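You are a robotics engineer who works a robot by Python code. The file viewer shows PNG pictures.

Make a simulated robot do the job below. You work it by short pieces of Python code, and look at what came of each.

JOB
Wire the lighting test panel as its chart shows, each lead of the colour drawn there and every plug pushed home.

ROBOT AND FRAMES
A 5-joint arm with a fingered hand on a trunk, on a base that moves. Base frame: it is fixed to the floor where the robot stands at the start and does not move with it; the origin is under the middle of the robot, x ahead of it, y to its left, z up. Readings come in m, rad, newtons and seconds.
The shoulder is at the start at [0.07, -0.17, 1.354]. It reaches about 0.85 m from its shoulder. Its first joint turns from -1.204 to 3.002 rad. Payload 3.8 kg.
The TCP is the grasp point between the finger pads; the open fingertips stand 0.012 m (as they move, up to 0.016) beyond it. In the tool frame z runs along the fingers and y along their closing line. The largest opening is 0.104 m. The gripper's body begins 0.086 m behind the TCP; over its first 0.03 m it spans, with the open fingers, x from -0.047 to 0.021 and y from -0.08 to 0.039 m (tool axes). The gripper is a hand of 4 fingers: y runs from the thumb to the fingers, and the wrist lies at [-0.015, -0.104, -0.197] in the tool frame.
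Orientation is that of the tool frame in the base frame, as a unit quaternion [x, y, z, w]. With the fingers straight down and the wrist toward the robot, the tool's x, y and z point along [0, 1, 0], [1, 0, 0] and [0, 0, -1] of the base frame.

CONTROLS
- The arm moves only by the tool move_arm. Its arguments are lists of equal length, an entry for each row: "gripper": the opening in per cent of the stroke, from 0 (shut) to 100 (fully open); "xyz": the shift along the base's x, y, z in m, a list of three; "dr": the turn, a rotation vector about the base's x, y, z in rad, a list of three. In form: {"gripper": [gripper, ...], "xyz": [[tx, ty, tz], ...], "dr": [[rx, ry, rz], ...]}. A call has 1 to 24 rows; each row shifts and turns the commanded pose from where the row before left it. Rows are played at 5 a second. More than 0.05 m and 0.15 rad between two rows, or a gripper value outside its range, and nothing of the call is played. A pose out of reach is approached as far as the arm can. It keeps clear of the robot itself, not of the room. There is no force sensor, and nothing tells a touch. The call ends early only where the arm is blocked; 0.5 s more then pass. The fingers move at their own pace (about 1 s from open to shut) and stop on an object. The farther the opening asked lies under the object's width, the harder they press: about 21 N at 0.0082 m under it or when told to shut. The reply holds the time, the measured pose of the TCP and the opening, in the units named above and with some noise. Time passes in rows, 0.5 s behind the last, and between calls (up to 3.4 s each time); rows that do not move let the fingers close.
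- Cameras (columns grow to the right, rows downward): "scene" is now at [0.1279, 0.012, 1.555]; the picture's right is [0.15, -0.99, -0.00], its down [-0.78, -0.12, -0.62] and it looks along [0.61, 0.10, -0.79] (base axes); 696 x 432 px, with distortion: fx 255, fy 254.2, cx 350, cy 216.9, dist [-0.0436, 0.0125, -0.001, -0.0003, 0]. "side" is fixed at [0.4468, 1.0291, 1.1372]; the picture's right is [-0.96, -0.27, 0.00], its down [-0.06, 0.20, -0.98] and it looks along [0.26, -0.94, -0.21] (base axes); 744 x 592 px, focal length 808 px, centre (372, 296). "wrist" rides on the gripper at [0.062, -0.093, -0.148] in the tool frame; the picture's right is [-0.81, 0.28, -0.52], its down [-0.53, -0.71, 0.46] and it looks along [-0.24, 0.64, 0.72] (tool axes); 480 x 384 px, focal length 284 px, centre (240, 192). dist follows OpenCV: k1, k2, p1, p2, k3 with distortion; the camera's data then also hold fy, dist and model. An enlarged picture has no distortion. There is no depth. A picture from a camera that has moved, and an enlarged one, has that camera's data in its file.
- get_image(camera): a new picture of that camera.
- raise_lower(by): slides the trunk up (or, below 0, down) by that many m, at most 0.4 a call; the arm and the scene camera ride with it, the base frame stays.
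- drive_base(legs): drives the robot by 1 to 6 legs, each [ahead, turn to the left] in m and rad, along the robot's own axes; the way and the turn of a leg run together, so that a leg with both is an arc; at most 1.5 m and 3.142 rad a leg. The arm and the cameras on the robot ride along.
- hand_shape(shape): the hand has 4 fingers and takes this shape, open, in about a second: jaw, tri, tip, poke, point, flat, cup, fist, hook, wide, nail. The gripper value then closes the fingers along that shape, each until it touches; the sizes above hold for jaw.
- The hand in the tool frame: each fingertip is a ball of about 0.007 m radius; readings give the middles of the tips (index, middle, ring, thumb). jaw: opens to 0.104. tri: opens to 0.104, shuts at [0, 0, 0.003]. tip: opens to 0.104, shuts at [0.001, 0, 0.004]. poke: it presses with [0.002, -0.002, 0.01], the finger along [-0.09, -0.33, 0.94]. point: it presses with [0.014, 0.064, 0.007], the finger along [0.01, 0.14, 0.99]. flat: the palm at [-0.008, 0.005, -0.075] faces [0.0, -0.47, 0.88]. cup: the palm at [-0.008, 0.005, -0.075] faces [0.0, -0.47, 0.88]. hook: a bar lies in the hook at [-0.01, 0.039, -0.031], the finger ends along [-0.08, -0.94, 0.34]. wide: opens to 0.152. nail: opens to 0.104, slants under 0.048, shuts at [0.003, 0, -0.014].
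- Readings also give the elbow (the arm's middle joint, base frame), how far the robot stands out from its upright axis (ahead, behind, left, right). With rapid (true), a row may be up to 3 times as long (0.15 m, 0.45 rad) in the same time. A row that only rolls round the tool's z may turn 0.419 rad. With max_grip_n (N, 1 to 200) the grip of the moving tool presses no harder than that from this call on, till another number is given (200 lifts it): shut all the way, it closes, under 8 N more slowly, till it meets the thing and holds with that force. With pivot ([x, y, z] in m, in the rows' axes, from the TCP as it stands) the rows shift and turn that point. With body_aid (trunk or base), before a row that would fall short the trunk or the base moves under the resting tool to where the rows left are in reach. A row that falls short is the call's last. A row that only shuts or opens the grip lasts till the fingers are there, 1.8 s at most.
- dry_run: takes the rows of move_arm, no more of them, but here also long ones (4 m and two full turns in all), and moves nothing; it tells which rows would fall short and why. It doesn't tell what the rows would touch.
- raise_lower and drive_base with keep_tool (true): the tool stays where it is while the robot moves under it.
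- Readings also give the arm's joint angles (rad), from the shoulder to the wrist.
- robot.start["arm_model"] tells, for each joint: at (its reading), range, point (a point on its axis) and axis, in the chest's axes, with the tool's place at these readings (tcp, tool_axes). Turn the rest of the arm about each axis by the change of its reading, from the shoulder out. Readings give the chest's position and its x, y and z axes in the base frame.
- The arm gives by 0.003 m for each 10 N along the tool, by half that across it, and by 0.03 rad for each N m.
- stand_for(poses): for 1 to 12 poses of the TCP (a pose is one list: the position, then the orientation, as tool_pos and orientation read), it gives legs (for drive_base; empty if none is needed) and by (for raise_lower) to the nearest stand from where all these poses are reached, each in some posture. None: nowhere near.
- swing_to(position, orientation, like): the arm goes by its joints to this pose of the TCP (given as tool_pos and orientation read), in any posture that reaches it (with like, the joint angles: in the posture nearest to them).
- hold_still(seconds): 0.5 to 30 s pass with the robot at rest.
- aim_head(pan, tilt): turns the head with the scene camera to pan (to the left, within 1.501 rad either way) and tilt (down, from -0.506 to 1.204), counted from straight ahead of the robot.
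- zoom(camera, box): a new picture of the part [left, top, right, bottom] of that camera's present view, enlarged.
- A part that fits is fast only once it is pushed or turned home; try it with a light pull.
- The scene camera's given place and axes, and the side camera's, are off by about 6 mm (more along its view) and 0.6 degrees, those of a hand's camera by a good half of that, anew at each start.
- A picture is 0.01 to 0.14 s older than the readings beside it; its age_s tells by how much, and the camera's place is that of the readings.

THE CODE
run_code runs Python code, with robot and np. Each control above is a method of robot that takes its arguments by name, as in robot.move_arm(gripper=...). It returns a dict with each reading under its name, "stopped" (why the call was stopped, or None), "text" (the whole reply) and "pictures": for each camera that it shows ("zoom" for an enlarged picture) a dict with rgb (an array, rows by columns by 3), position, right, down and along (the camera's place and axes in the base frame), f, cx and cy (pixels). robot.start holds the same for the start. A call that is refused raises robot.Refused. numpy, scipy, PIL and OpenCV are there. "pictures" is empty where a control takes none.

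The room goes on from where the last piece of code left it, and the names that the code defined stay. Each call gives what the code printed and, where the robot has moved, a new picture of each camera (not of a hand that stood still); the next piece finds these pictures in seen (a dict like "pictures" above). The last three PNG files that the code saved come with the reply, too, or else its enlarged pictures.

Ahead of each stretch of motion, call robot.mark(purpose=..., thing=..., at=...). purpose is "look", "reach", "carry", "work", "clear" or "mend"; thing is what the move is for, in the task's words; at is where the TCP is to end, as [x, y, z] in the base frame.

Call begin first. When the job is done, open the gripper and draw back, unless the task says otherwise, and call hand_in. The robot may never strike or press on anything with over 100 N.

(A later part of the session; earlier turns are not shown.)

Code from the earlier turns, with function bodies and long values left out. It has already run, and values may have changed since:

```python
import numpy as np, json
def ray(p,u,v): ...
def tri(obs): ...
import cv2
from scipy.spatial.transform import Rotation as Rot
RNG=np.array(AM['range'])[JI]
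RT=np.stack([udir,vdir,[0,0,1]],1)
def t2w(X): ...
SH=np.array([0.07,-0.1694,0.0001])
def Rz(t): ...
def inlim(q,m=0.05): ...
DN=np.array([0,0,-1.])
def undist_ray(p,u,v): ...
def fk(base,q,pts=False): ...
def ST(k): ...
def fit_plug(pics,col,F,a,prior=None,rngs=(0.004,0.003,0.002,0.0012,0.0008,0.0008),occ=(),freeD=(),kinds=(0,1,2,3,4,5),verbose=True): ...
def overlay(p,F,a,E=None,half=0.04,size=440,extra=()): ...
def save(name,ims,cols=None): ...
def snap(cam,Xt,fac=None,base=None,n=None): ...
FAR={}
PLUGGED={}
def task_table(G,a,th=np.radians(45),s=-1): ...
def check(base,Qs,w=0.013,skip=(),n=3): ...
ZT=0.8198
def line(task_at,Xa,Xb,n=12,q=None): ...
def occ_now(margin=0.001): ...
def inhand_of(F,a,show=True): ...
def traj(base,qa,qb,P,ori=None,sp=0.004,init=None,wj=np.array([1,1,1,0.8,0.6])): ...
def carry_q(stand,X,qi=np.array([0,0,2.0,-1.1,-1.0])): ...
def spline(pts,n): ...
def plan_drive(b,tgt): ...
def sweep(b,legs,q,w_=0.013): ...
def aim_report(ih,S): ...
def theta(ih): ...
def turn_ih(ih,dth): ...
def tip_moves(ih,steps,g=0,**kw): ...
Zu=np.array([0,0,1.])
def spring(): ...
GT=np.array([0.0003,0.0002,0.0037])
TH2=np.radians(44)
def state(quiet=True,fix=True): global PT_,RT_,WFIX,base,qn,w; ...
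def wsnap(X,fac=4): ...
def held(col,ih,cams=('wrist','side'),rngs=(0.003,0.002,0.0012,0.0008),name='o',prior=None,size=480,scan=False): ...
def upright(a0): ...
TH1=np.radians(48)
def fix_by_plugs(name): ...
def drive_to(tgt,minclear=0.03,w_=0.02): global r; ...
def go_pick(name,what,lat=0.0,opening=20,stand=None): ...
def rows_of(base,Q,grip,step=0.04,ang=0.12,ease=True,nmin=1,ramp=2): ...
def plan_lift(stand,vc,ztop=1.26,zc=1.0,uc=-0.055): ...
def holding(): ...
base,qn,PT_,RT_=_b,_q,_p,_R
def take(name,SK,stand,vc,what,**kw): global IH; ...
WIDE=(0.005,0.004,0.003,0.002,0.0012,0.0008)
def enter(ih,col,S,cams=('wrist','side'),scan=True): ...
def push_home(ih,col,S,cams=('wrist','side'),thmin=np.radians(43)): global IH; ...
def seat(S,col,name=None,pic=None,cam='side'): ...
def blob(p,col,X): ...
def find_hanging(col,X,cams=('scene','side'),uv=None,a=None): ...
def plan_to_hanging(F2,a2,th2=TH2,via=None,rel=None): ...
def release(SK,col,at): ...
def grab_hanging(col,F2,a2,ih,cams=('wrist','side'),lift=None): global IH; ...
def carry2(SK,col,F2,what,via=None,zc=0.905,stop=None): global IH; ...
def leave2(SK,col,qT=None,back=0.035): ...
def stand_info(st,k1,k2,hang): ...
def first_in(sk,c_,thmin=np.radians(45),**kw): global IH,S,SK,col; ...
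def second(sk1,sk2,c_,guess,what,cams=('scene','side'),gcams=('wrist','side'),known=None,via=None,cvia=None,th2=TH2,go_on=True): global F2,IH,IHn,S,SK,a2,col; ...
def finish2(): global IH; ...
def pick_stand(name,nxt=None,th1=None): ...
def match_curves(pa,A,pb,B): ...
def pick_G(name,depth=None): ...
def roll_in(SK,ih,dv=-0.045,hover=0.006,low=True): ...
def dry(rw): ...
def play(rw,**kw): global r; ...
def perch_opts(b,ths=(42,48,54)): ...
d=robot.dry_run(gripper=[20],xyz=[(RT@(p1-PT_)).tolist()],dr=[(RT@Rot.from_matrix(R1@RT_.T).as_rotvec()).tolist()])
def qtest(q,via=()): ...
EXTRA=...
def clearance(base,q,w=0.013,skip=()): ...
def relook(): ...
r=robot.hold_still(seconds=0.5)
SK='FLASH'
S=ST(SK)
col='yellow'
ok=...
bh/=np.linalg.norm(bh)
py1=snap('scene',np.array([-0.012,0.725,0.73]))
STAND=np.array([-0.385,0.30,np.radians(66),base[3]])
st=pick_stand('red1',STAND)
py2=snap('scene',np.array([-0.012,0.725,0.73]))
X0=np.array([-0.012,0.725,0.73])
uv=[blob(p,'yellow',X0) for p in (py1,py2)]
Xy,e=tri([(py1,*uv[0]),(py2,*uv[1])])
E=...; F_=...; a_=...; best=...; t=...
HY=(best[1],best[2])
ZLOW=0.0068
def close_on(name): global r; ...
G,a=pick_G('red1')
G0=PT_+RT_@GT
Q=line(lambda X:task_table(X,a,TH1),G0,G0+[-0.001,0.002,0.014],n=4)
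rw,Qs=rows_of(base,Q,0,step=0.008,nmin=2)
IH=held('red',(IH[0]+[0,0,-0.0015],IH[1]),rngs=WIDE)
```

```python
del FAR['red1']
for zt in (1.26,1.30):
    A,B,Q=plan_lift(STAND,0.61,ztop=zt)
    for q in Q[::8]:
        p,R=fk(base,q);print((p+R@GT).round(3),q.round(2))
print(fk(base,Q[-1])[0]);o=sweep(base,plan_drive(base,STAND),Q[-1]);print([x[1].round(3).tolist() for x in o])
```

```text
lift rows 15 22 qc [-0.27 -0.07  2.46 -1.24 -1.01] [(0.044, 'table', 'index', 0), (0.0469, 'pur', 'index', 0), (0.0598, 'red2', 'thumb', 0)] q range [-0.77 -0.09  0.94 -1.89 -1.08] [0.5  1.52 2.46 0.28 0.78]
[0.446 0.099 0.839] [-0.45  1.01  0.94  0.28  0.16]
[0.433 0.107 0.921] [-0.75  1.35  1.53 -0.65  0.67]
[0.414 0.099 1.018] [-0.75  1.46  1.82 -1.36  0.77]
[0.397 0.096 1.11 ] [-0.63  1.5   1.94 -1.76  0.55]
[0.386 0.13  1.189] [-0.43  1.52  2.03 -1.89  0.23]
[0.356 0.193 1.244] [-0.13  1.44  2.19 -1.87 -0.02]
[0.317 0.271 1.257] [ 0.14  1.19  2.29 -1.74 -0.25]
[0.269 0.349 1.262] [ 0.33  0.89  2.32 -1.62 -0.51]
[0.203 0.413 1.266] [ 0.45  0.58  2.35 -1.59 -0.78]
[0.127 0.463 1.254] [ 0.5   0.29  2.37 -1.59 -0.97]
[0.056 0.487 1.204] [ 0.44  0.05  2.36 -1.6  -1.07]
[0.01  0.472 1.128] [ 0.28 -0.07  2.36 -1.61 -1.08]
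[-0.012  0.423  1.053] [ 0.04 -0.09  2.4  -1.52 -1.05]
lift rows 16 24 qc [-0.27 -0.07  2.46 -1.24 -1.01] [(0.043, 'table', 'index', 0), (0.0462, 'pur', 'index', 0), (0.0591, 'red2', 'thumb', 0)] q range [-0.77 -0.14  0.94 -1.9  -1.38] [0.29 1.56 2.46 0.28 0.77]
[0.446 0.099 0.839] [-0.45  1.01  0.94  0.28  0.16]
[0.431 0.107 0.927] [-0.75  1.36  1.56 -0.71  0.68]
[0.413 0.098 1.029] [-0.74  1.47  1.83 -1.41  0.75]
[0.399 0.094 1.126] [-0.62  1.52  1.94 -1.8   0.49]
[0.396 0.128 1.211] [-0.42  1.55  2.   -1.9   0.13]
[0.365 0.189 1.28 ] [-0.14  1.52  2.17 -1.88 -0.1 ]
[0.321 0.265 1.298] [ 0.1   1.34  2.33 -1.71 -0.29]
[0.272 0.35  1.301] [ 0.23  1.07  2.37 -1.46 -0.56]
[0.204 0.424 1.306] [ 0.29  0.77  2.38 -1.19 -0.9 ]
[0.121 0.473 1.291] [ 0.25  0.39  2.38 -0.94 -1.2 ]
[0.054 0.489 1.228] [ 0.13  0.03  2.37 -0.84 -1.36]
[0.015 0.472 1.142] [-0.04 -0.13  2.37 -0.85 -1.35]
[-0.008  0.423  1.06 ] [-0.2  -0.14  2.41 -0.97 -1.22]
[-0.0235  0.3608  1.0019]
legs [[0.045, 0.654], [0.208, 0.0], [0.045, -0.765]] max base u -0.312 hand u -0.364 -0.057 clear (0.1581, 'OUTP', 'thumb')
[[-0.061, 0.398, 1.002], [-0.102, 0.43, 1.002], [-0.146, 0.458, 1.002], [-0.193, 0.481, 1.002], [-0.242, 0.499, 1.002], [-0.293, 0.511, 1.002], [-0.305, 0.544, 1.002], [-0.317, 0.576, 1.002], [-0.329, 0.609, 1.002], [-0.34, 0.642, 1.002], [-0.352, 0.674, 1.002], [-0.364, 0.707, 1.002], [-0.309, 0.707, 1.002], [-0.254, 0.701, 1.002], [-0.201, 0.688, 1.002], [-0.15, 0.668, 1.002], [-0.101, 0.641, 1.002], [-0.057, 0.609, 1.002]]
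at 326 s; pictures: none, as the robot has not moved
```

```python
def plan_lift(stand,vc,ztop=1.27,zc=1.0,uc=-0.055,da=0.04):
    G0=PT_+RT_@GT;qc=carry_q(stand,np.array([uc,vc,zc]));pe=fk(base,qc)[0]
    Sh=np.array([base[0],base[1],0])+Rz(base[2])@SH;de=pe-Sh;a1=np.arctan2(de[1],de[0])
    pol=lambda rad,an,z:np.array([Sh[0]+rad*np.cos(an),Sh[1]+rad*np.sin(an),z])
    v1=min(G0[1],0.245);top=np.array([G0[0]-0.075,v1+0.025,ztop-0.05]);dt=top-Sh;at_=np.arctan2(dt[1],dt[0]);rad=np.clip(np.hypot(*dt[:2]),0.5,0.56)
    P=spline([G0,[G0[0]-0.008,G0[1]-(G0[1]-v1)*0.3,G0[2]+0.04],[G0[0]-0.028,v1,0.98],top,pol(rad,at_*0.6+a1*0.4,ztop),pol(0.49,at_*0.14+a1*0.86,ztop-0.008),pol(0.455,a1+da,0.4*zc+0.6*ztop),pe],26)
    R0_=RT_.copy()
    Q=traj(base,qn,qc,P,lambda f,R:[R[2,1]/0.35*(1+4*max(0,1-f*5)),(R[0,1]-R0_[0,1])/0.1*max(0,1-f*5)],sp=0.012)
    pts=np.array([fk(base,q)[0] for q in Q]);k=int(np.argmin(np.linalg.norm(pts-top,axis=1)))
    A=rows_of(base,Q[:k+1],0,step=0.045,ang=0.135,ramp=2);B=rows_of(base,Q[k:],0,step=0.048,ang=0.135,ramp=4);c=check(base,np.vstack([A[1][3:],B[1]]))
    print('lift rows',len(A[1])-1,len(B[1])-1,'qc',qc.round(2),c,'q range',Q.min(0).round(2),Q.max(0).round(2))
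    assert c[0][0]>0.012 and inlim(Q.min(0),0.01) and inlim(Q.max(0),0.01)
    return A,B,Q
def dry_joint(Q,n=24):
    """dry run of a long joint path with coarse rows"""
    idx=np.linspace(0,len(Q)-1,n+1).round().astype(int);PR=[fk(base,Q[i]) for i in idx]
    rw=dict(gripper=[0]*n,xyz=[(RT@(PR[i+1][0]-PR[i][0])).tolist() for i in range(n)],dr=[(RT@Rot.from_matrix(PR[i+1][1]@PR[i][1].T).as_rotvec()).tolist() for i in range(n)])
    return dry(rw)
def lift_and_drive(stand,vc,c_,**kw):
    global IH
    for da in (0.04,0.0,-0.04):
        A,B,Q=plan_lift(stand,vc,da=da,**kw);t=dry_joint(Q)
        if t is None: break
        print(t)
    else: raise RuntimeError('no clear sweep')
    play(A[0]);holding();play(B[0]);state();holding()
    drive_to(stand,w_=0.013);holding();IH=held(c_,IH,scan=True)
def enter(ih,col,S,cams=('wrist','side'),scan=True,near=0.0016):
    ims=[]
    ih=held(col,ih,cams,scan=scan);ims+=held.ims;T=aim_report(ih,S);a0=RT_@ih[1]
    if np.linalg.norm((T-S)[:2])>0.009 or not 0.0003<T[2]-S[2]<0.013 or min(held.n)<10: print('NOT ENTERED');return ih,False
    a1=a0+(DN-a0)*(0.7 if theta(ih)>0.6 else 0.2);h0=min(T[2]-S[2],0.0025);far_=np.linalg.norm((T-S)[:2])>near or np.linalg.norm(a1-a0)>0.07
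    if far_:
        ih=tip_moves(ih,[(S+Zu*min(T[2]-S[2],0.004),a1,0),(S+Zu*0.003,a1,0)]);ih=held(col,ih,cams,rngs=(0.002,0.0012,0.0008));ims+=held.ims;T=aim_report(ih,S);a1=RT_@ih[1];h0=min(T[2]-S[2],0.002)
        if np.linalg.norm((T-S)[:2])>0.005 or T[2]-S[2]<0.0002: save('o',ims,2);print('NOT ENTERED');return ih,False
    ih=tip_moves(ih,[(S+Zu*h0,a1,0),(S+Zu*min(h0,0.001),a1,0),(S-Zu*0.0015,a1,0),(S-Zu*0.0045,a1,0)])
    ih=held(col,ih,cams,rngs=(0.002,0.0012,0.0008));ims+=held.ims;T=aim_report(ih,S);save('o',[cv2.resize(i,(380,380),interpolation=cv2.INTER_AREA) for i in ims[0::2]+ims[1::2]],len(ims)//2)
    ok=np.linalg.norm((T-S)[:2])<0.0016 and T[2]-S[2]<-0.0019
    print('entered' if ok else 'NOT ENTERED');return ih,ok
lift_and_drive(STAND,0.615,'red');print(r['width'],r['fingertips'][0],r['fingertips'][3])
```

```text
lift rows 15 26 qc [-0.26 -0.08  2.45 -1.24 -1.01] [(0.0443, 'table', 'index', 0), (0.0472, 'pur', 'index', 0), (0.0601, 'red2', 'thumb', 0)] q range [-0.77 -0.15  0.94 -1.89 -1.15] [0.19 1.55 2.45 0.28 0.78]
would fall short: row 1, 2, 3, 4, 5, 6, 7, 8, 9, 10, 11, 12, 13, 14, 15, 16, 17, 18, 19, 20, 21, 22, 23, 24 (row 1: the arm can't take that pose from this posture; short by 0.039 m and 0.227 rad; another posture of the arm reaches the last pose; with body_aid the robot looks for a place from which the rows are in reach)
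fingertips at the last pose, as now bent (base frame): [[0.471, 0.221, 0.999], [0.439, 0.205, 1.049], [0.447, 0.201, 1.066], [0.47, 0.199, 1.0]]
lift rows 15 25 qc [-0.26 -0.08  2.45 -1.24 -1.01] [(0.0442, 'table', 'index', 0), (0.0471, 'pur', 'index', 0), (0.06, 'red2', 'thumb', 0)] q range [-0.77 -0.15  0.94 -1.89 -1.33] [0.19 1.55 2.45 0.28 0.78]
would fall short: row 1, 2, 3, 4, 5, 6, 7, 8, 9, 10, 11, 12, 13, 14, 15, 16, 17, 18, 19, 20, 21, 22, 23, 24 (row 1: the arm can't take that pose from this posture; short by 0.039 m and 0.227 rad; another posture of the arm reaches the last pose; with body_aid the robot looks for a place from which the rows are in reach)
fingertips at the last pose, as now bent (base frame): [[0.471, 0.221, 0.999], [0.439, 0.205, 1.049], [0.447, 0.201, 1.066], [0.47, 0.199, 1.0]]
lift rows 15 25 qc [-0.26 -0.08  2.45 -1.24 -1.01] [(0.0447, 'table', 'index', 0), (0.0475, 'pur', 'index', 0), (0.0605, 'red2', 'thumb', 0)] q range [-0.77 -0.13  0.94 -1.89 -1.44] [0.18 1.55 2.45 0.28 0.78]
would fall short: row 1, 2, 3, 4, 5, 6, 7, 8, 9, 10, 11, 12, 13, 14, 15, 16, 17, 18, 19, 20, 21, 22, 23, 24 (row 1: the arm can't take that pose from this posture; short by 0.039 m and 0.227 rad; another posture of the arm reaches the last pose; with body_aid the robot looks for a place from which the rows are in reach)
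fingertips at the last pose, as now bent (base frame): [[0.471, 0.221, 0.999], [0.439, 0.205, 1.05], [0.446, 0.201, 1.067], [0.47, 0.199, 1.0]]
Traceback (most recent call last):
  File "code110", line 40, in <module>
    lift_and_drive(STAND,0.615,'red');print(r['width'],r['fingertips'][0],r['fingertips'][3])
    ~~~~~~~~~~~~~~^^^^^^^^^^^^^^^^^^^
  File "code110", line 25, in lift_and_drive
    else: raise RuntimeError('no clear sweep')
          ^^^^^^^^^^^^^^^^^^^^^^^^^^^^^^^^^^^^
RuntimeError: no clear sweep
at 326 s; pictures: scene, wrist, side
```

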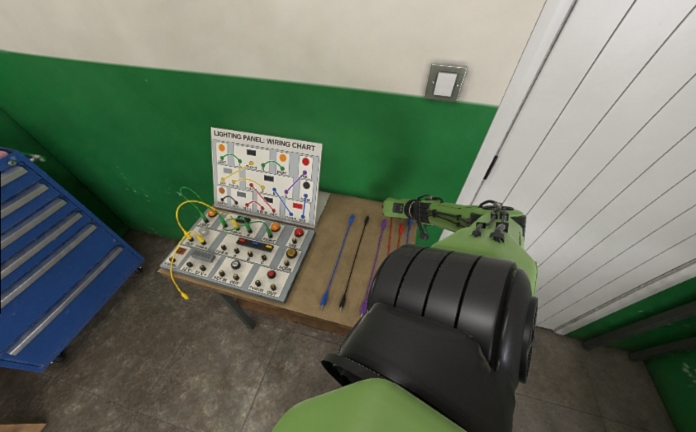

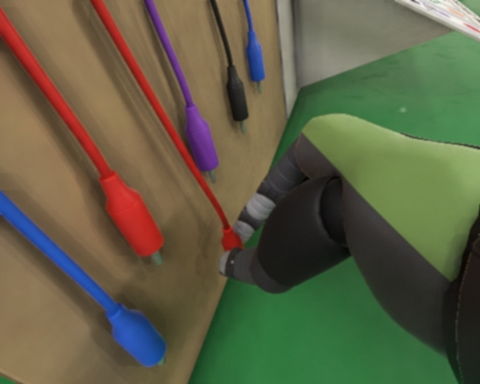

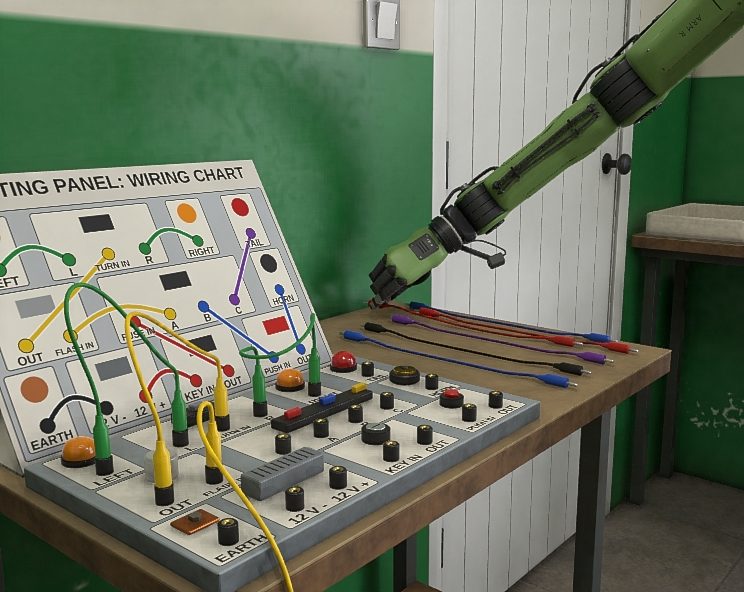

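```python
RNG[1,0]=-0.255
def lift_and_drive(stand,vc,c_,**kw):
    global IH
    A,B,Q=plan_lift(stand,vc,**kw);assert Q[:,1].min()>-0.14
    if len(B[1])>25:
        for st_,an_ in ((0.0495,0.142),(0.0499,0.149)):
            k=int(np.argmin(np.linalg.norm(Q-B[1][0],axis=1)));B=rows_of(base,Q[k:],0,step=st_,ang=an_,ramp=4)
            if len(B[1])<=25: break
    print('B rows',len(B[1])-1,np.linalg.norm(B[0]['xyz'],axis=1).max(),np.linalg.norm(B[0]['dr'],axis=1).max());assert np.linalg.norm(B[0]['xyz'],axis=1).max()<0.05 and np.linalg.norm(B[0]['dr'],axis=1).max()<0.15
    play(A[0]);holding();play(B[0]);state();holding()
    drive_to(stand,w_=0.013);holding();IH=held(c_,IH,scan=True);print(r['width'],r['fingertips'][0],r['fingertips'][3])
lift_and_drive(STAND,0.615,'red',da=0.03)
```

```text
lift rows 15 26 qc [-0.26 -0.08  2.45 -1.24 -1.01] [(0.0442, 'table', 'index', 0), (0.0471, 'pur', 'index', 0), (0.0601, 'red2', 'thumb', 0)] q range [-0.77 -0.13  0.94 -1.89 -1.11] [0.18 1.55 2.45 0.28 0.78]
B rows 24 0.04862992681747756 0.14762036084244662
legs [[0.045, 0.651], [0.208, 0.0], [0.045, -0.762]] max base u -0.312 hand u -0.367 -0.057 clear (0.1589, 'OUTP', 'thumb')
  landed [-0.3858  0.3031  1.1571  1.3538] wanted [-0.385   0.3     1.1519  1.3544] None
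  n [17, 42] in hand: F [-0.0104  0.0006  0.0181] a [-0.7352 -0.0018  0.6778] theta 42.7 depth mm 18.3 off mm [1.6 2.1 1.7]
0.0052 [0.0022, 0.0099, 0.005] [0.0008, -0.0128, 0.0029]
at 342 s; pictures: scene, wrist, side, o.png
```

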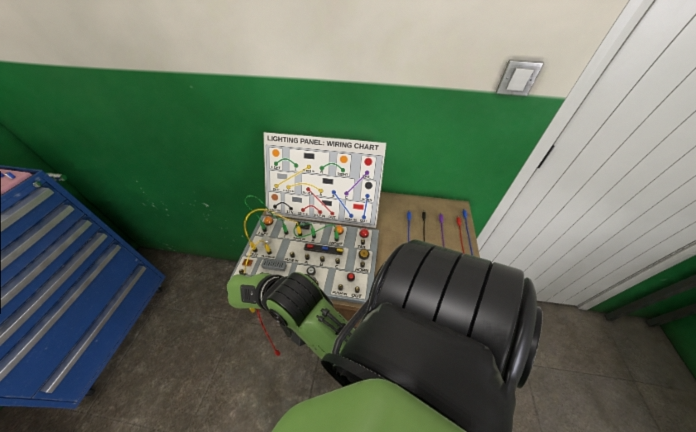

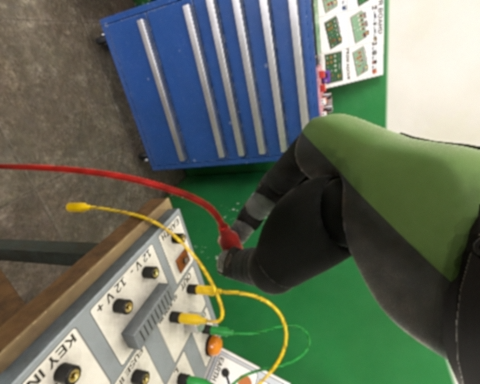

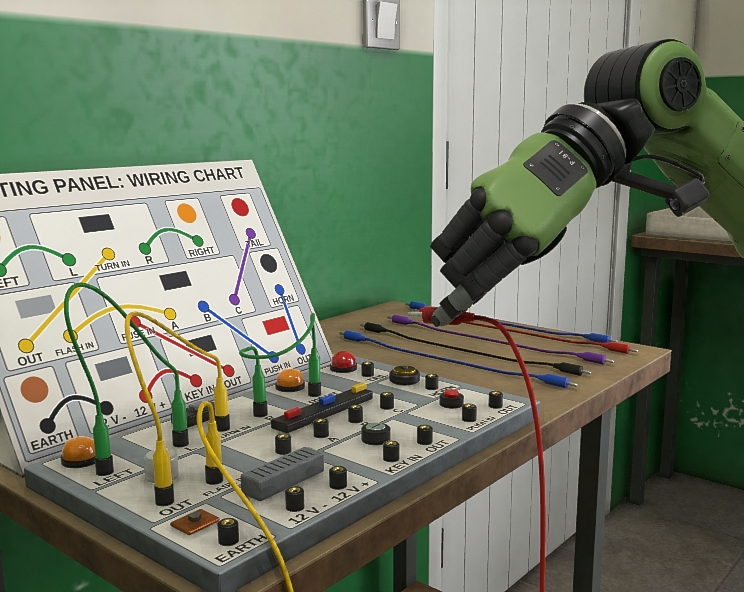

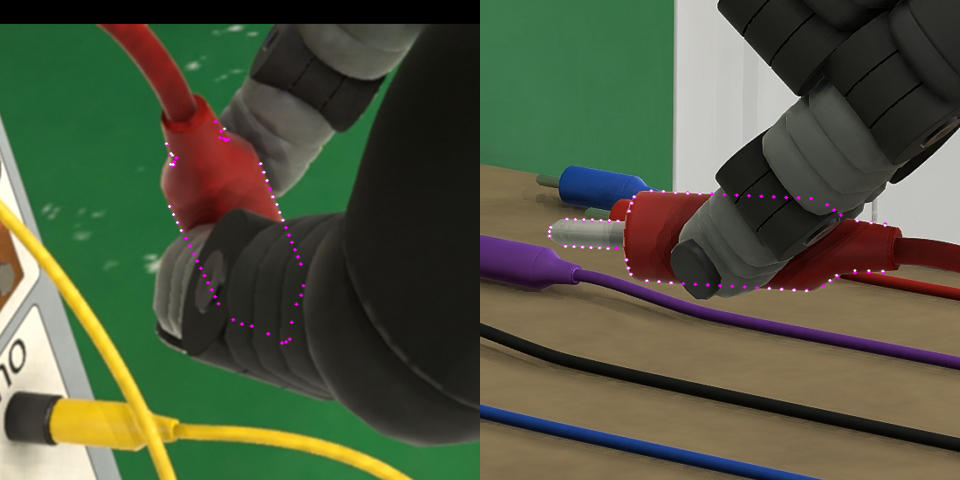

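```python
ok=first_in('FUSE','red',thmin=np.radians(43),dv=-0.03);print(ok)
```

```text
n [17, 43] in hand: F [-0.0105  0.0005  0.0182] a [-0.7373 -0.0043  0.6755] theta 42.5 depth mm 18.4 off mm [1.6 2.  1.8]
  roll in 20 [(0.0268, 'fuses', 'ring', 20), (0.0323, 'R', 'ring', 20), (0.0354, 'battery', 'thumb', 20)]
Traceback (most recent call last):
  File "code112", line 1, in <module>
    ok=first_in('FUSE','red',thmin=np.radians(43),dv=-0.03);print(ok)
  File "code71", line 6, in first_in
    play(rw);state(False);holding();IH,ok=enter(i2,col,S)
    ~~~~^^^^
  File "code79", line 15, in play
    if t: raise RuntimeError('dry run: '+t)
          ^^^^^^^^^^^^^^^^^^^^^^^^^^^^^^^^^
RuntimeError: dry run: would fall short: row 3, 7 (row 3: the arm would meet the robot's body; short by 0.002 m and 0.07 rad; another posture of the arm reaches the last pose; with body_aid the robot looks for a place from which the rows are in reach)
fingertips at the last pose, as now bent (base frame): [[0.72, 0.374, 0.892], [0.694, 0.323, 0.924], [0.688, 0.308, 0.915], [0.699, 0.377, 0.892]]
at 343 s; pictures: scene, wrist, side, o.png
```

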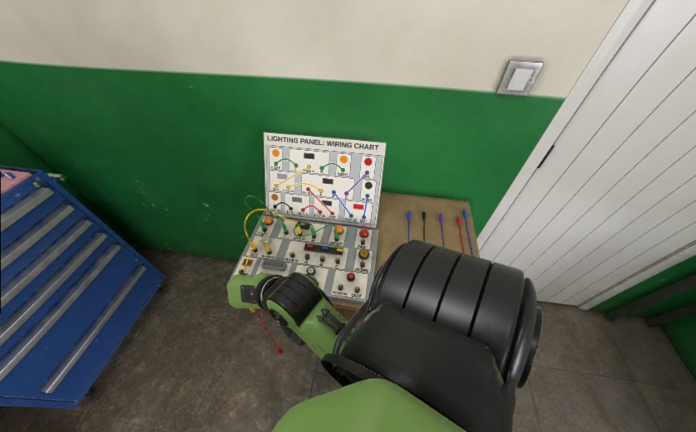

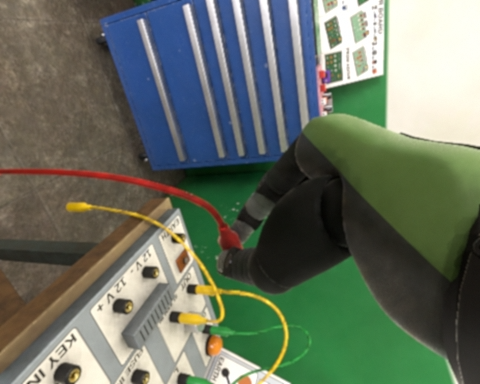

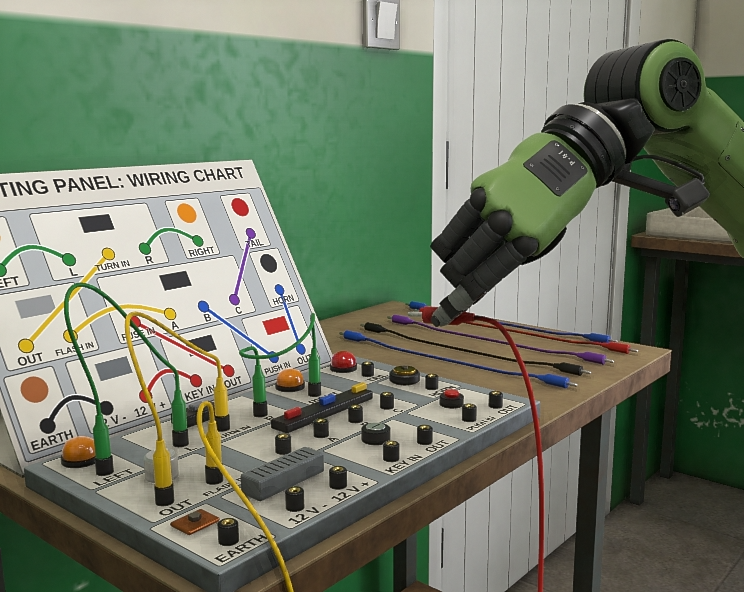

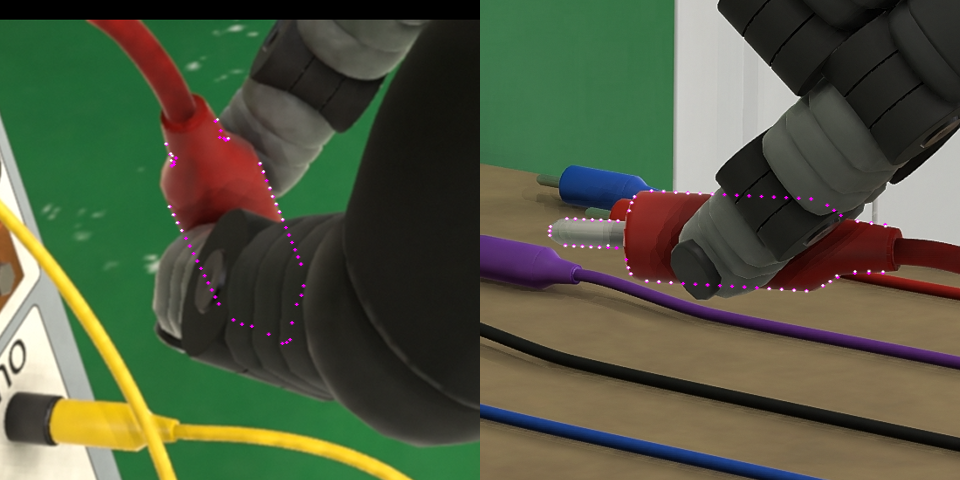

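```python
i2=turn_ih(IH,-0.03)
rw,Qs,c=roll_in('FUSE',i2,dv=-0.03);print(Qs[:10].round(2));print(np.linalg.norm(rw['dr'],axis=1).round(2))
for dv in (-0.02,-0.01,0.0):
    rw,Qs,c=roll_in('FUSE',i2,dv=dv);print(dv,Qs[:,1].min().round(2),dry(rw))
```

```text
roll in 20 [(0.0284, 'fuses', 'ring', 20), (0.033, 'R', 'ring', 20), (0.0354, 'battery', 'thumb', 20)]
[[-0.26 -0.08  2.44 -1.24 -1.02]
 [-0.28 -0.07  2.44 -1.19 -0.96]
 [-0.31 -0.04  2.43 -1.09 -0.84]
 [-0.36  0.    2.41 -0.97 -0.67]
 [-0.4   0.06  2.4  -0.86 -0.48]
 [-0.43  0.13  2.38 -0.77 -0.29]
 [-0.44  0.21  2.36 -0.72 -0.1 ]
 [-0.45  0.28  2.34 -0.7   0.1 ]
 [-0.46  0.35  2.32 -0.69  0.29]
 [-0.46  0.41  2.3  -0.68  0.48]]
[0.05 0.11 0.14 0.14 0.13 0.12 0.12 0.13 0.14 0.14 0.14 0.14 0.14 0.14 0.14 0.14 0.1  0.05 0.04 0.02]
  roll in 20 [(0.0284, 'fuses', 'ring', 20), (0.033, 'R', 'ring', 20), (0.0354, 'battery', 'thumb', 20)]
-0.02 -0.08 None
  roll in 20 [(0.0284, 'fuses', 'ring', 20), (0.033, 'R', 'ring', 20), (0.0354, 'battery', 'thumb', 20)]
-0.01 -0.08 None
  roll in 19 [(0.0284, 'fuses', 'ring', 19), (0.033, 'R', 'ring', 19), (0.0354, 'battery', 'thumb', 19)]
0.0 -0.08 None
at 343 s; pictures: scene, wrist, side
```

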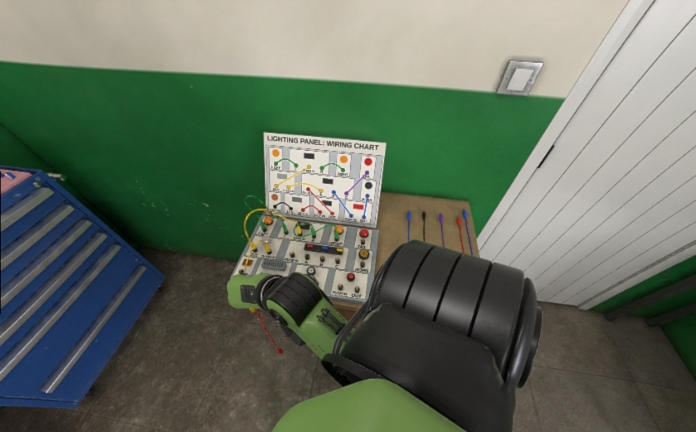

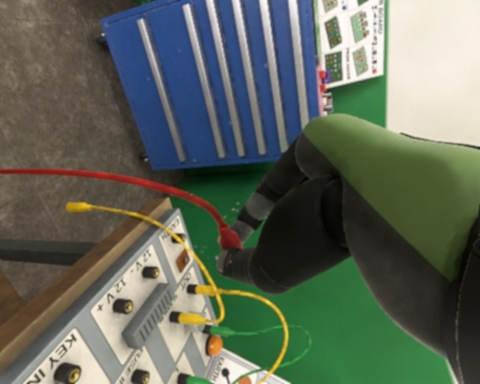

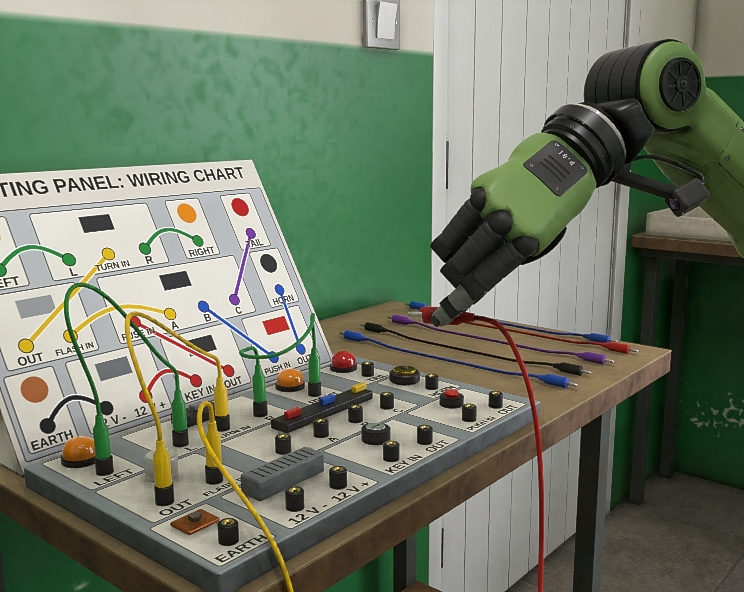

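```python
def first_in(sk,c_,thmin=np.radians(43),dv=-0.02,creep=-0.035,**kw):
    global SK,S,col,IH
    SK=sk;S=ST(SK);col=c_;state();IH=held(col,IH,scan=True);d=(IH[0]-GT)@IH[1];IH=(IH[0]-IH[1]*(d-np.clip(d,0.015,0.0185)),IH[1])
    i2=turn_ih(IH,creep)
    for dd in (0,0.006,0.012,-0.006):
        rw,Qs,c=roll_in(SK,i2,dv=dv+dd,**kw);assert c[0][0]>0.008
        if dry(rw) is None: break
    play(rw);state(False);holding();IH,ok=enter(i2,col,S)
    if ok: ok=push_home(IH,col,S,thmin=thmin);print('home',ok)
    return ok
ok=first_in('FUSE','red',dv=-0.02);print(ok)
```

```text
n [14, 41] in hand: F [-0.0105  0.0006  0.0181] a [-0.738   0.0007  0.6748] theta 42.4 depth mm 18.4 off mm [1.6 2.  1.8]
  roll in 20 [(0.0279, 'fuses', 'ring', 20), (0.0331, 'R', 'ring', 20), (0.0354, 'battery', 'thumb', 20)]
  wrist fix mm [-1.7 -0.2  0.9] ['A'] rms 0.03
t 347.7 base [-0.3863  0.3042  1.1571  1.3522] q [-0.281  0.58   1.746 -0.499  1.763] pinch [0.1258 0.6158 0.8901] w 0.0064 tips [0.0012, 0.0102, 0.004] [-0.0011, -0.0117, 0.0026]
  n [22, 49] in hand: F [-0.012   0.0018  0.0167] a [-0.7824  0.1095  0.6131] theta 38.1 depth mm 17.9 off mm [2.  0.6 2.4]
tip - socket mm [ 3.51 -1.68  5.1 ] tilt deg [ 6.5 -1.3]
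  clear [(0.0212, 'fuses', 'ring', 1), (0.031, 'A', 'ring', 1)]
  t 349.7 off plan mm [-0.11 -0.32  1.06] mrad [0.5 2.5 0.1] tips [0.0012, 0.0102, 0.004] [-0.002, -0.0121, 0.0036]
  n [19, 45] in hand: F [-0.0134  0.0024  0.0172] a [-0.7943  0.1305  0.5934] theta 36.8 depth mm 18.7 off mm [1.9 0.9 2.3]
tip - socket mm [ 0.63 -0.98  2.65] tilt deg [ 3.1 -1.5]
  clear [(0.0151, 'fuses', 'ring', 3), (0.0249, 'A', 'ring', 3)]
  t 352.0 off plan mm [0.28 0.96 1.05] mrad [ 0.3 -0.5 -0.3] tips [0.0013, 0.0087, 0.0039] [-0.002, -0.0121, 0.0036]
  n [14, 51] in hand: F [-0.0141  0.0023  0.0162] a [-0.8142  0.1445  0.5623] theta 34.6 depth mm 18.8 off mm [1.6 1.3 1.9]
tip - socket mm [ 0.55 -0.7  -3.37] tilt deg [ 4.2 -3.6]
entered
  clear [(0.006, 'fuses', 'ring', 5), (0.0166, 'A', 'ring', 5)]
  t 353.5 off plan mm [-0.31  0.17  4.5 ] mrad [ 8.2 -5.3  3.9] tips [0.0028, 0.0094, 0.0051] [-0.002, -0.0121, 0.0036]
  n [20, 43] in hand: F [-0.0102  0.0025  0.0174] a [-0.7171  0.1671  0.6767] theta 43.3 depth mm 17.1 off mm [1.7 1.  1.5]
tip - socket mm [ 0.3  -0.44 -9.01] tilt deg [1.6 0.8]
  clear [(0.0035, 'fuses', 'ring', 3), (0.0145, 'A', 'ring', 3)]
  t 354.4 off plan mm [0.17 1.05 1.57] mrad [ 4.   0.7 -0.5] tips [0.0028, 0.0094, 0.0051] [-0.0006, -0.0116, 0.0029]
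  spring mm [ 0.  -2.2 -7.2]
  seat gap mm 0.14 tilt [1.3 0.4] n 36 rim 6
  clear [(0.0084, 'fuses', 'ring', 0), (0.0188, 'A', 'ring', 0)]
  t 355.5 off plan mm [-0.06 -1.27 -7.84] mrad [-13.6   1.4   1.7] tips [0.0015, 0.0096, 0.0042] [-0.0022, -0.0121, 0.0028]
  spring mm [0.2 0.  1. ]
  seat gap mm 0.11 tilt [ 0.6 -0.6] n 37 rim 6
home True
True
at 355 s; pictures: scene, wrist, side, o.png, o1.png
```

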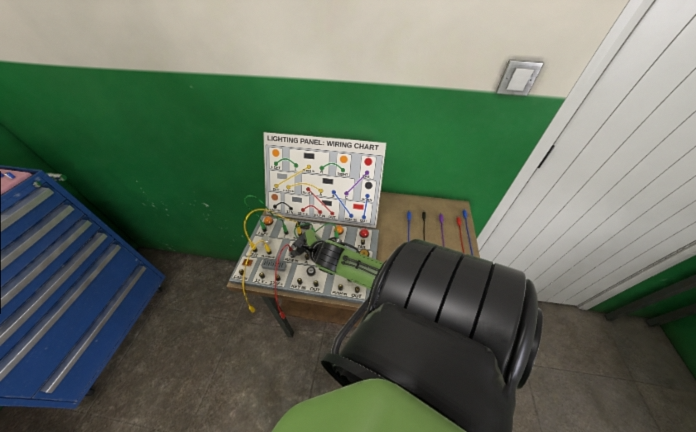

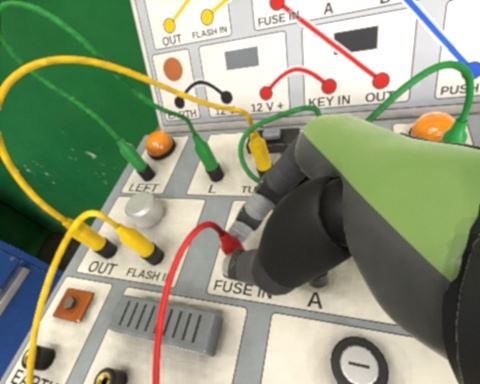

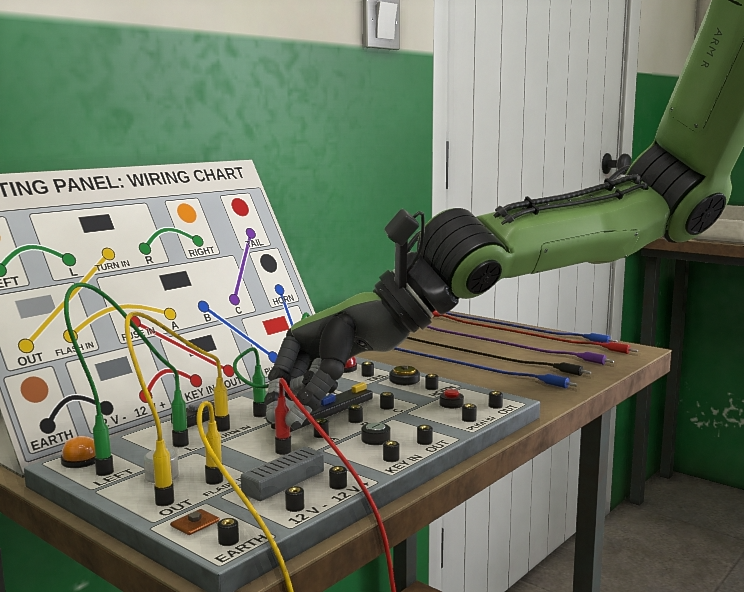

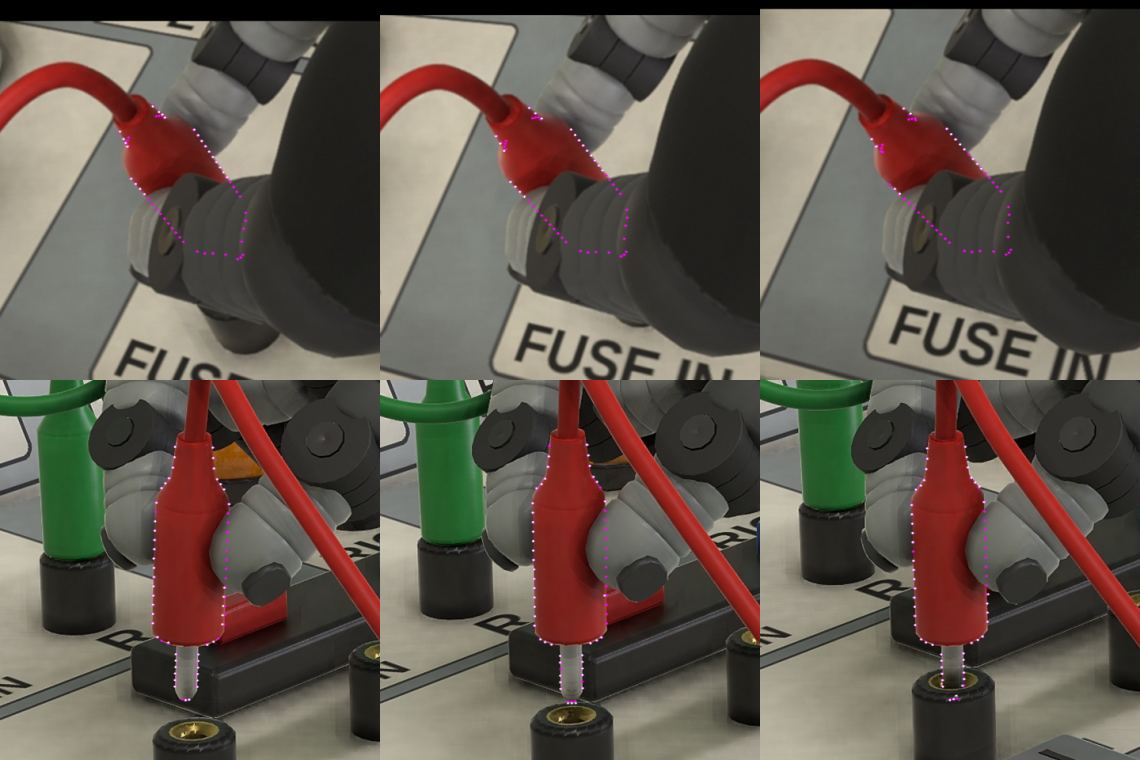

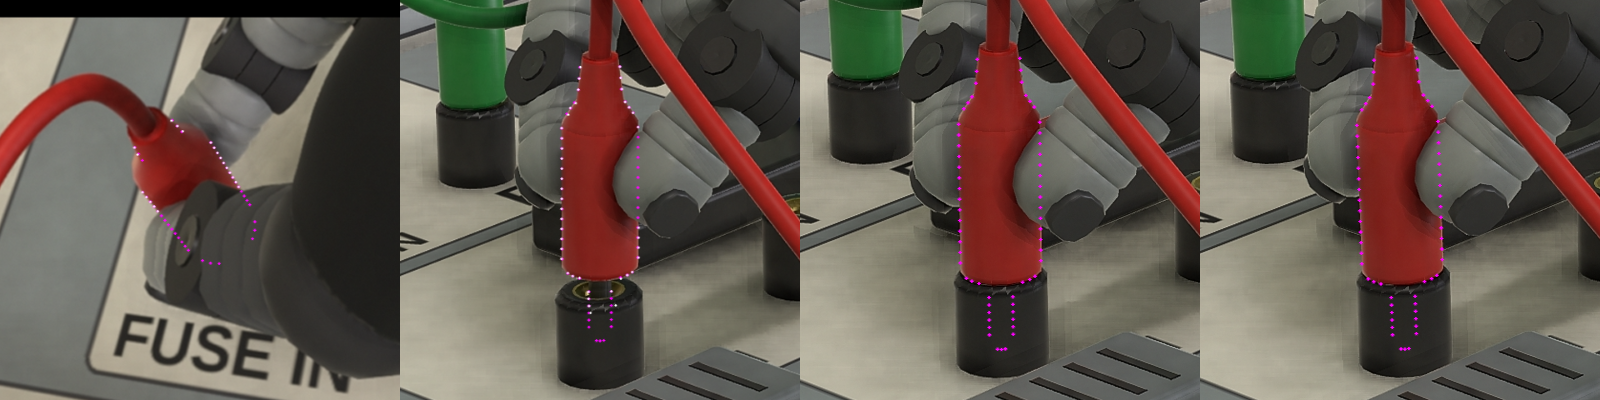

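```python
HR=find_hanging('red',[-0.022,0.615,0.71],cams=('scene','side'),uv=None) if False else None
X0=np.array([-0.022,0.62,0.715]);pr1=snap('scene',X0);print(blob(pr1,'red',X0))
d=undist_ray(pr1,*blob(pr1,'red',X0));t=(-0.023-pr1['position'][0])/d[0];print('red hanging about',np.array(pr1['position'])+t*d)
py3=snap('scene',HY[0]-HY[1]*0.012);F_,a_,E=fit_plug([py1,py2,py3],'yellow',*HY,rngs=WIDE);HY=(F_,a_);save('o3',[overlay(p,*HY,e) for p,e in zip((py1,py2,py3),E)])
EXTRA.clear()
EXTRA['rcord']=([[0.125,0.619,0.895],[0.115,0.62,0.915],[0.09,0.62,0.905],[0.0,0.615,0.842],[-0.018,0.615,0.80],[-0.024,0.615,0.68]],0.005)
EXTRA['ycord']=([[0.125,0.699,0.895],[0.115,0.715,0.918],[0.09,0.73,0.905],[0.0,0.735,0.842],[-0.018,0.737,0.80],[-0.024,0.739,0.75]],0.004)
PLUGGED['FUSE']='red'
G0=PT_+RT_@GT;bh=np.array([RT_[0,2],RT_[1,2],0]);bh/=np.linalg.norm(bh)
via=[G0-bh*0.028+Zu*0.016,[0.085,0.565,0.94],[0.01,0.585,0.945],[-0.06,0.665,0.89],[-0.068,0.715,0.80]]
rw,Qs,IHn,c=plan_to_hanging(*HY,TH2,via);print(Qs[:,1].min(),dry(rw));print(check(base,Qs,0.03,n=6))
```

```text
[329.7757 222.7391]
Traceback (most recent call last):
  File "code115", line 3, in <module>
    d=undist_ray(pr1,*blob(pr1,'red',X0));t=(-0.023-pr1['position'][0])/d[0];print('red hanging about',np.array(pr1['position'])+t*d)
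  File "code15", line 5, in undist_ray
    x=cv2.undistortPoints(np.array([[[u,v]]],float),K,np.array(p['dist']))[0,0]
                                                               ~^^^^^^^^
KeyError: 'dist'
at 355 s; pictures: 1123_zoom.png
```

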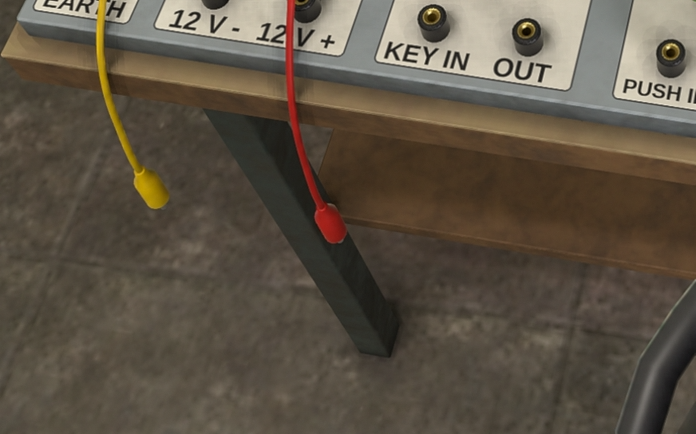

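```python
d=ray(pr1,*blob(pr1,'red',X0));d=d[1] if isinstance(d,tuple) else d;t=(0.712-pr1['position'][2])/d[2];Xr=np.array(pr1['position'])+t*d;print('red hanging about',Xr)
py3=snap('scene',HY[0]-HY[1]*0.012);F_,a_,E=fit_plug([py1,py2,py3],'yellow',*HY,rngs=WIDE);HY=(F_,a_);save('o3',[overlay(p,*HY,e) for p,e in zip((py1,py2,py3),E)])
EXTRA.clear();vr_=Xr[1]
EXTRA['rcord']=([[0.125,0.619,0.895],[0.115,0.625,0.915],[0.09,0.63,0.905],[0.0,vr_,0.842],[-0.018,vr_,0.80],[-0.024,vr_,0.68]],0.005)
EXTRA['ycord']=([[0.125,0.699,0.895],[0.115,0.715,0.918],[0.09,0.73,0.905],[0.0,0.735,0.842],[-0.018,0.737,0.80],[-0.024,0.739,0.75]],0.004)
PLUGGED['FUSE']='red'
G0=PT_+RT_@GT;bh=np.array([RT_[0,2],RT_[1,2],0]);bh/=np.linalg.norm(bh)
via=[G0-bh*0.028+Zu*0.016,[0.085,0.565,0.94],[0.01,0.585,0.945],[-0.06,0.665,0.89],[-0.068,0.715,0.80]]
rw,Qs,IHn,c=plan_to_hanging(*HY,TH2,via);print(Qs[:,1].min(),dry(rw));print(check(base,Qs,0.03,n=6))
```

```text
red hanging about [-0.0277  0.6315  0.712 ]
fit F [-0.0248  0.7392  0.696 ] a [-0.0412 -0.0035 -0.9991] n [37, 35, 38] inl [37, 30, 38] sd mm [0.06 0.08 0.18] deg [0.2 0.3] {}
grasp q [ 0.12 -0.06  0.99 -0.14 -1.07] y [-0.36  0.93  0.01] [(0.0017, 'ycord', 'ring'), (0.0291, 'rcord', 'wrist')]
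22 [(0.0239, 'ycord', 'index', 18), (0.0292, 'FUSE', 'index', 0), (0.0313, 'rcord', 'index', 0)]
-0.09329725372686636 None
[(0.0057, 'FUSE', 'thumb', 0), (0.009, 'fuses', 'ring', 0), (0.0135, 'rcord', 'thumb', 1), (0.0192, 'battery', 'thumb', 0), (0.0239, 'ycord', 'index', 20), (0.0297, 'panel', 'index', 1)]
at 355 s; pictures: scene, wrist, side, o3.png
```

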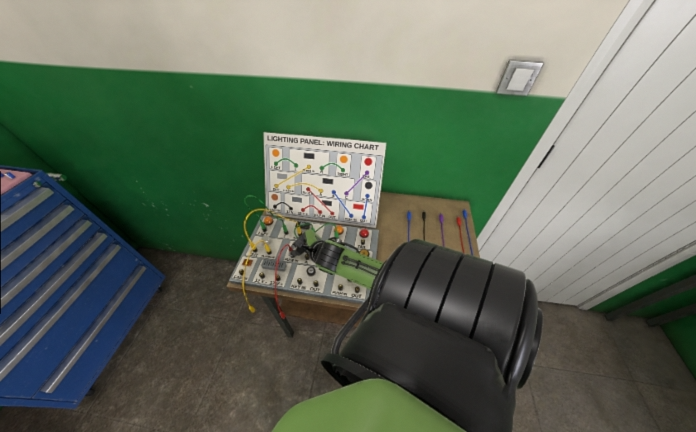

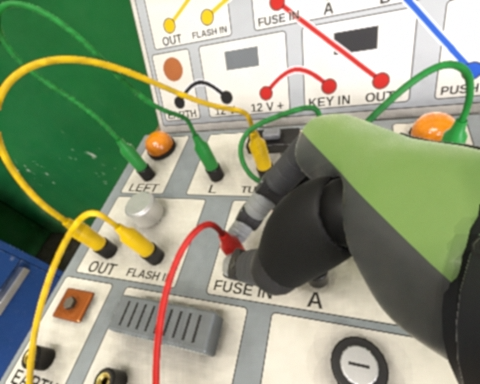

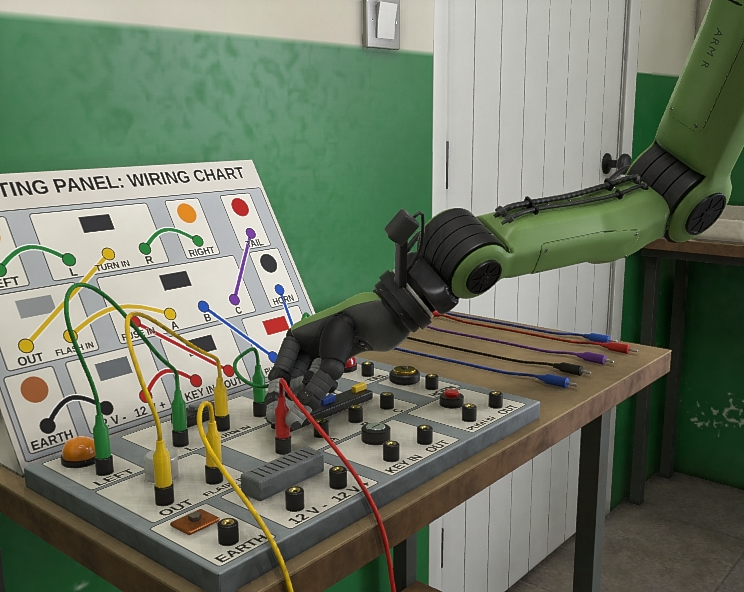

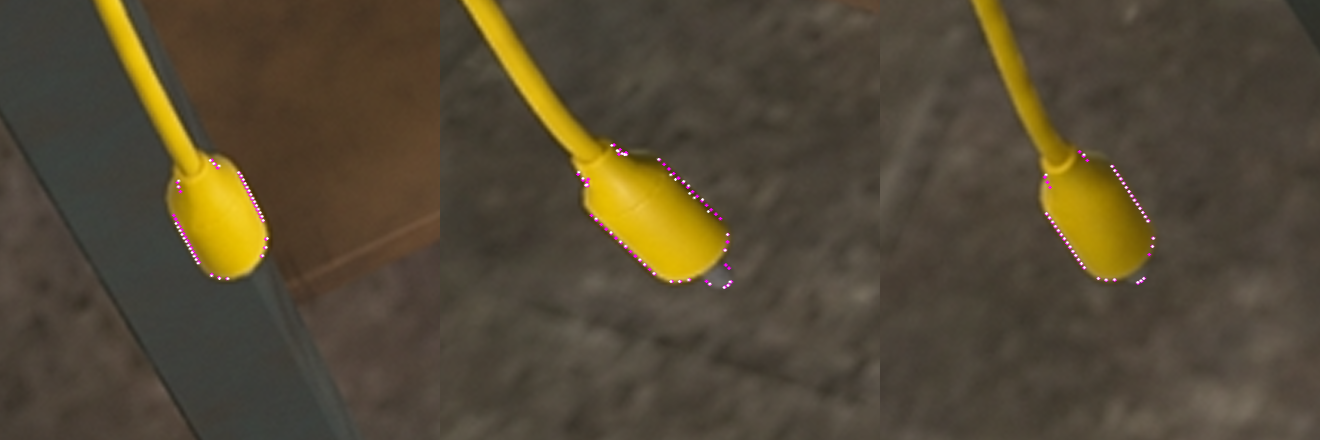

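```python
F2,a2=HY;col='yellow'
release('FUSE','red',F2)
G0=PT_+RT_@GT;via[0]=G0-bh*0.028+Zu*0.016
rw,Qs,IHn,c=plan_to_hanging(F2,a2,TH2,via);assert c[0][0]>0.008
robot.mark(purpose='reach',thing='yellow lead, second plug',at=t2w(F2-a2*0.0165).round(3).tolist());play(rw);state(False)
ims=[seat(ST('FUSE'),'red')]
ps=[wsnap(F2-a2*0.01,3),snap('scene',F2-a2*0.01)]
F_,a_,E=fit_plug(ps,col,F2,a2,occ=occ_now(0.001),prior=lambda F,a:np.concatenate([(F-F2)/0.0006,(a-a2)/0.015]),rngs=WIDE);print((F_-F2)*1e3)
save('o',ims+[overlay(p,F_,a_,e,size=400) for p,e in zip(ps,E)])
```

```text
grasp q [ 0.12 -0.06  0.99 -0.14 -1.07] y [-0.36  0.93  0.01] [(0.0017, 'ycord', 'ring'), (0.0291, 'rcord', 'wrist')]
22 [(0.0239, 'ycord', 'index', 18), (0.0287, 'FUSE', 'index', 0), (0.0307, 'rcord', 'index', 0)]
t 361.4 base [-0.3855  0.3041  1.1583  1.3541] q [-0.008 -0.087  1.209 -0.239 -1.112] pinch [-0.048   0.7204  0.732 ] w 0.0343 tips [0.0002, 0.0244, 0.0039] [0.0001, -0.0249, 0.003]
  seat gap mm 0.25 tilt [ 0.7 -1.3] n 41 rim 6
fit F [-0.025   0.739   0.6962] a [-0.0475 -0.0205 -0.9987] n [34, 22] inl [23, 19] sd mm [0.13 0.17 0.14] deg [0.2 0.6] {}
[-0.1934 -0.2373  0.1982]
at 361 s; pictures: scene, wrist, side, o.png
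```

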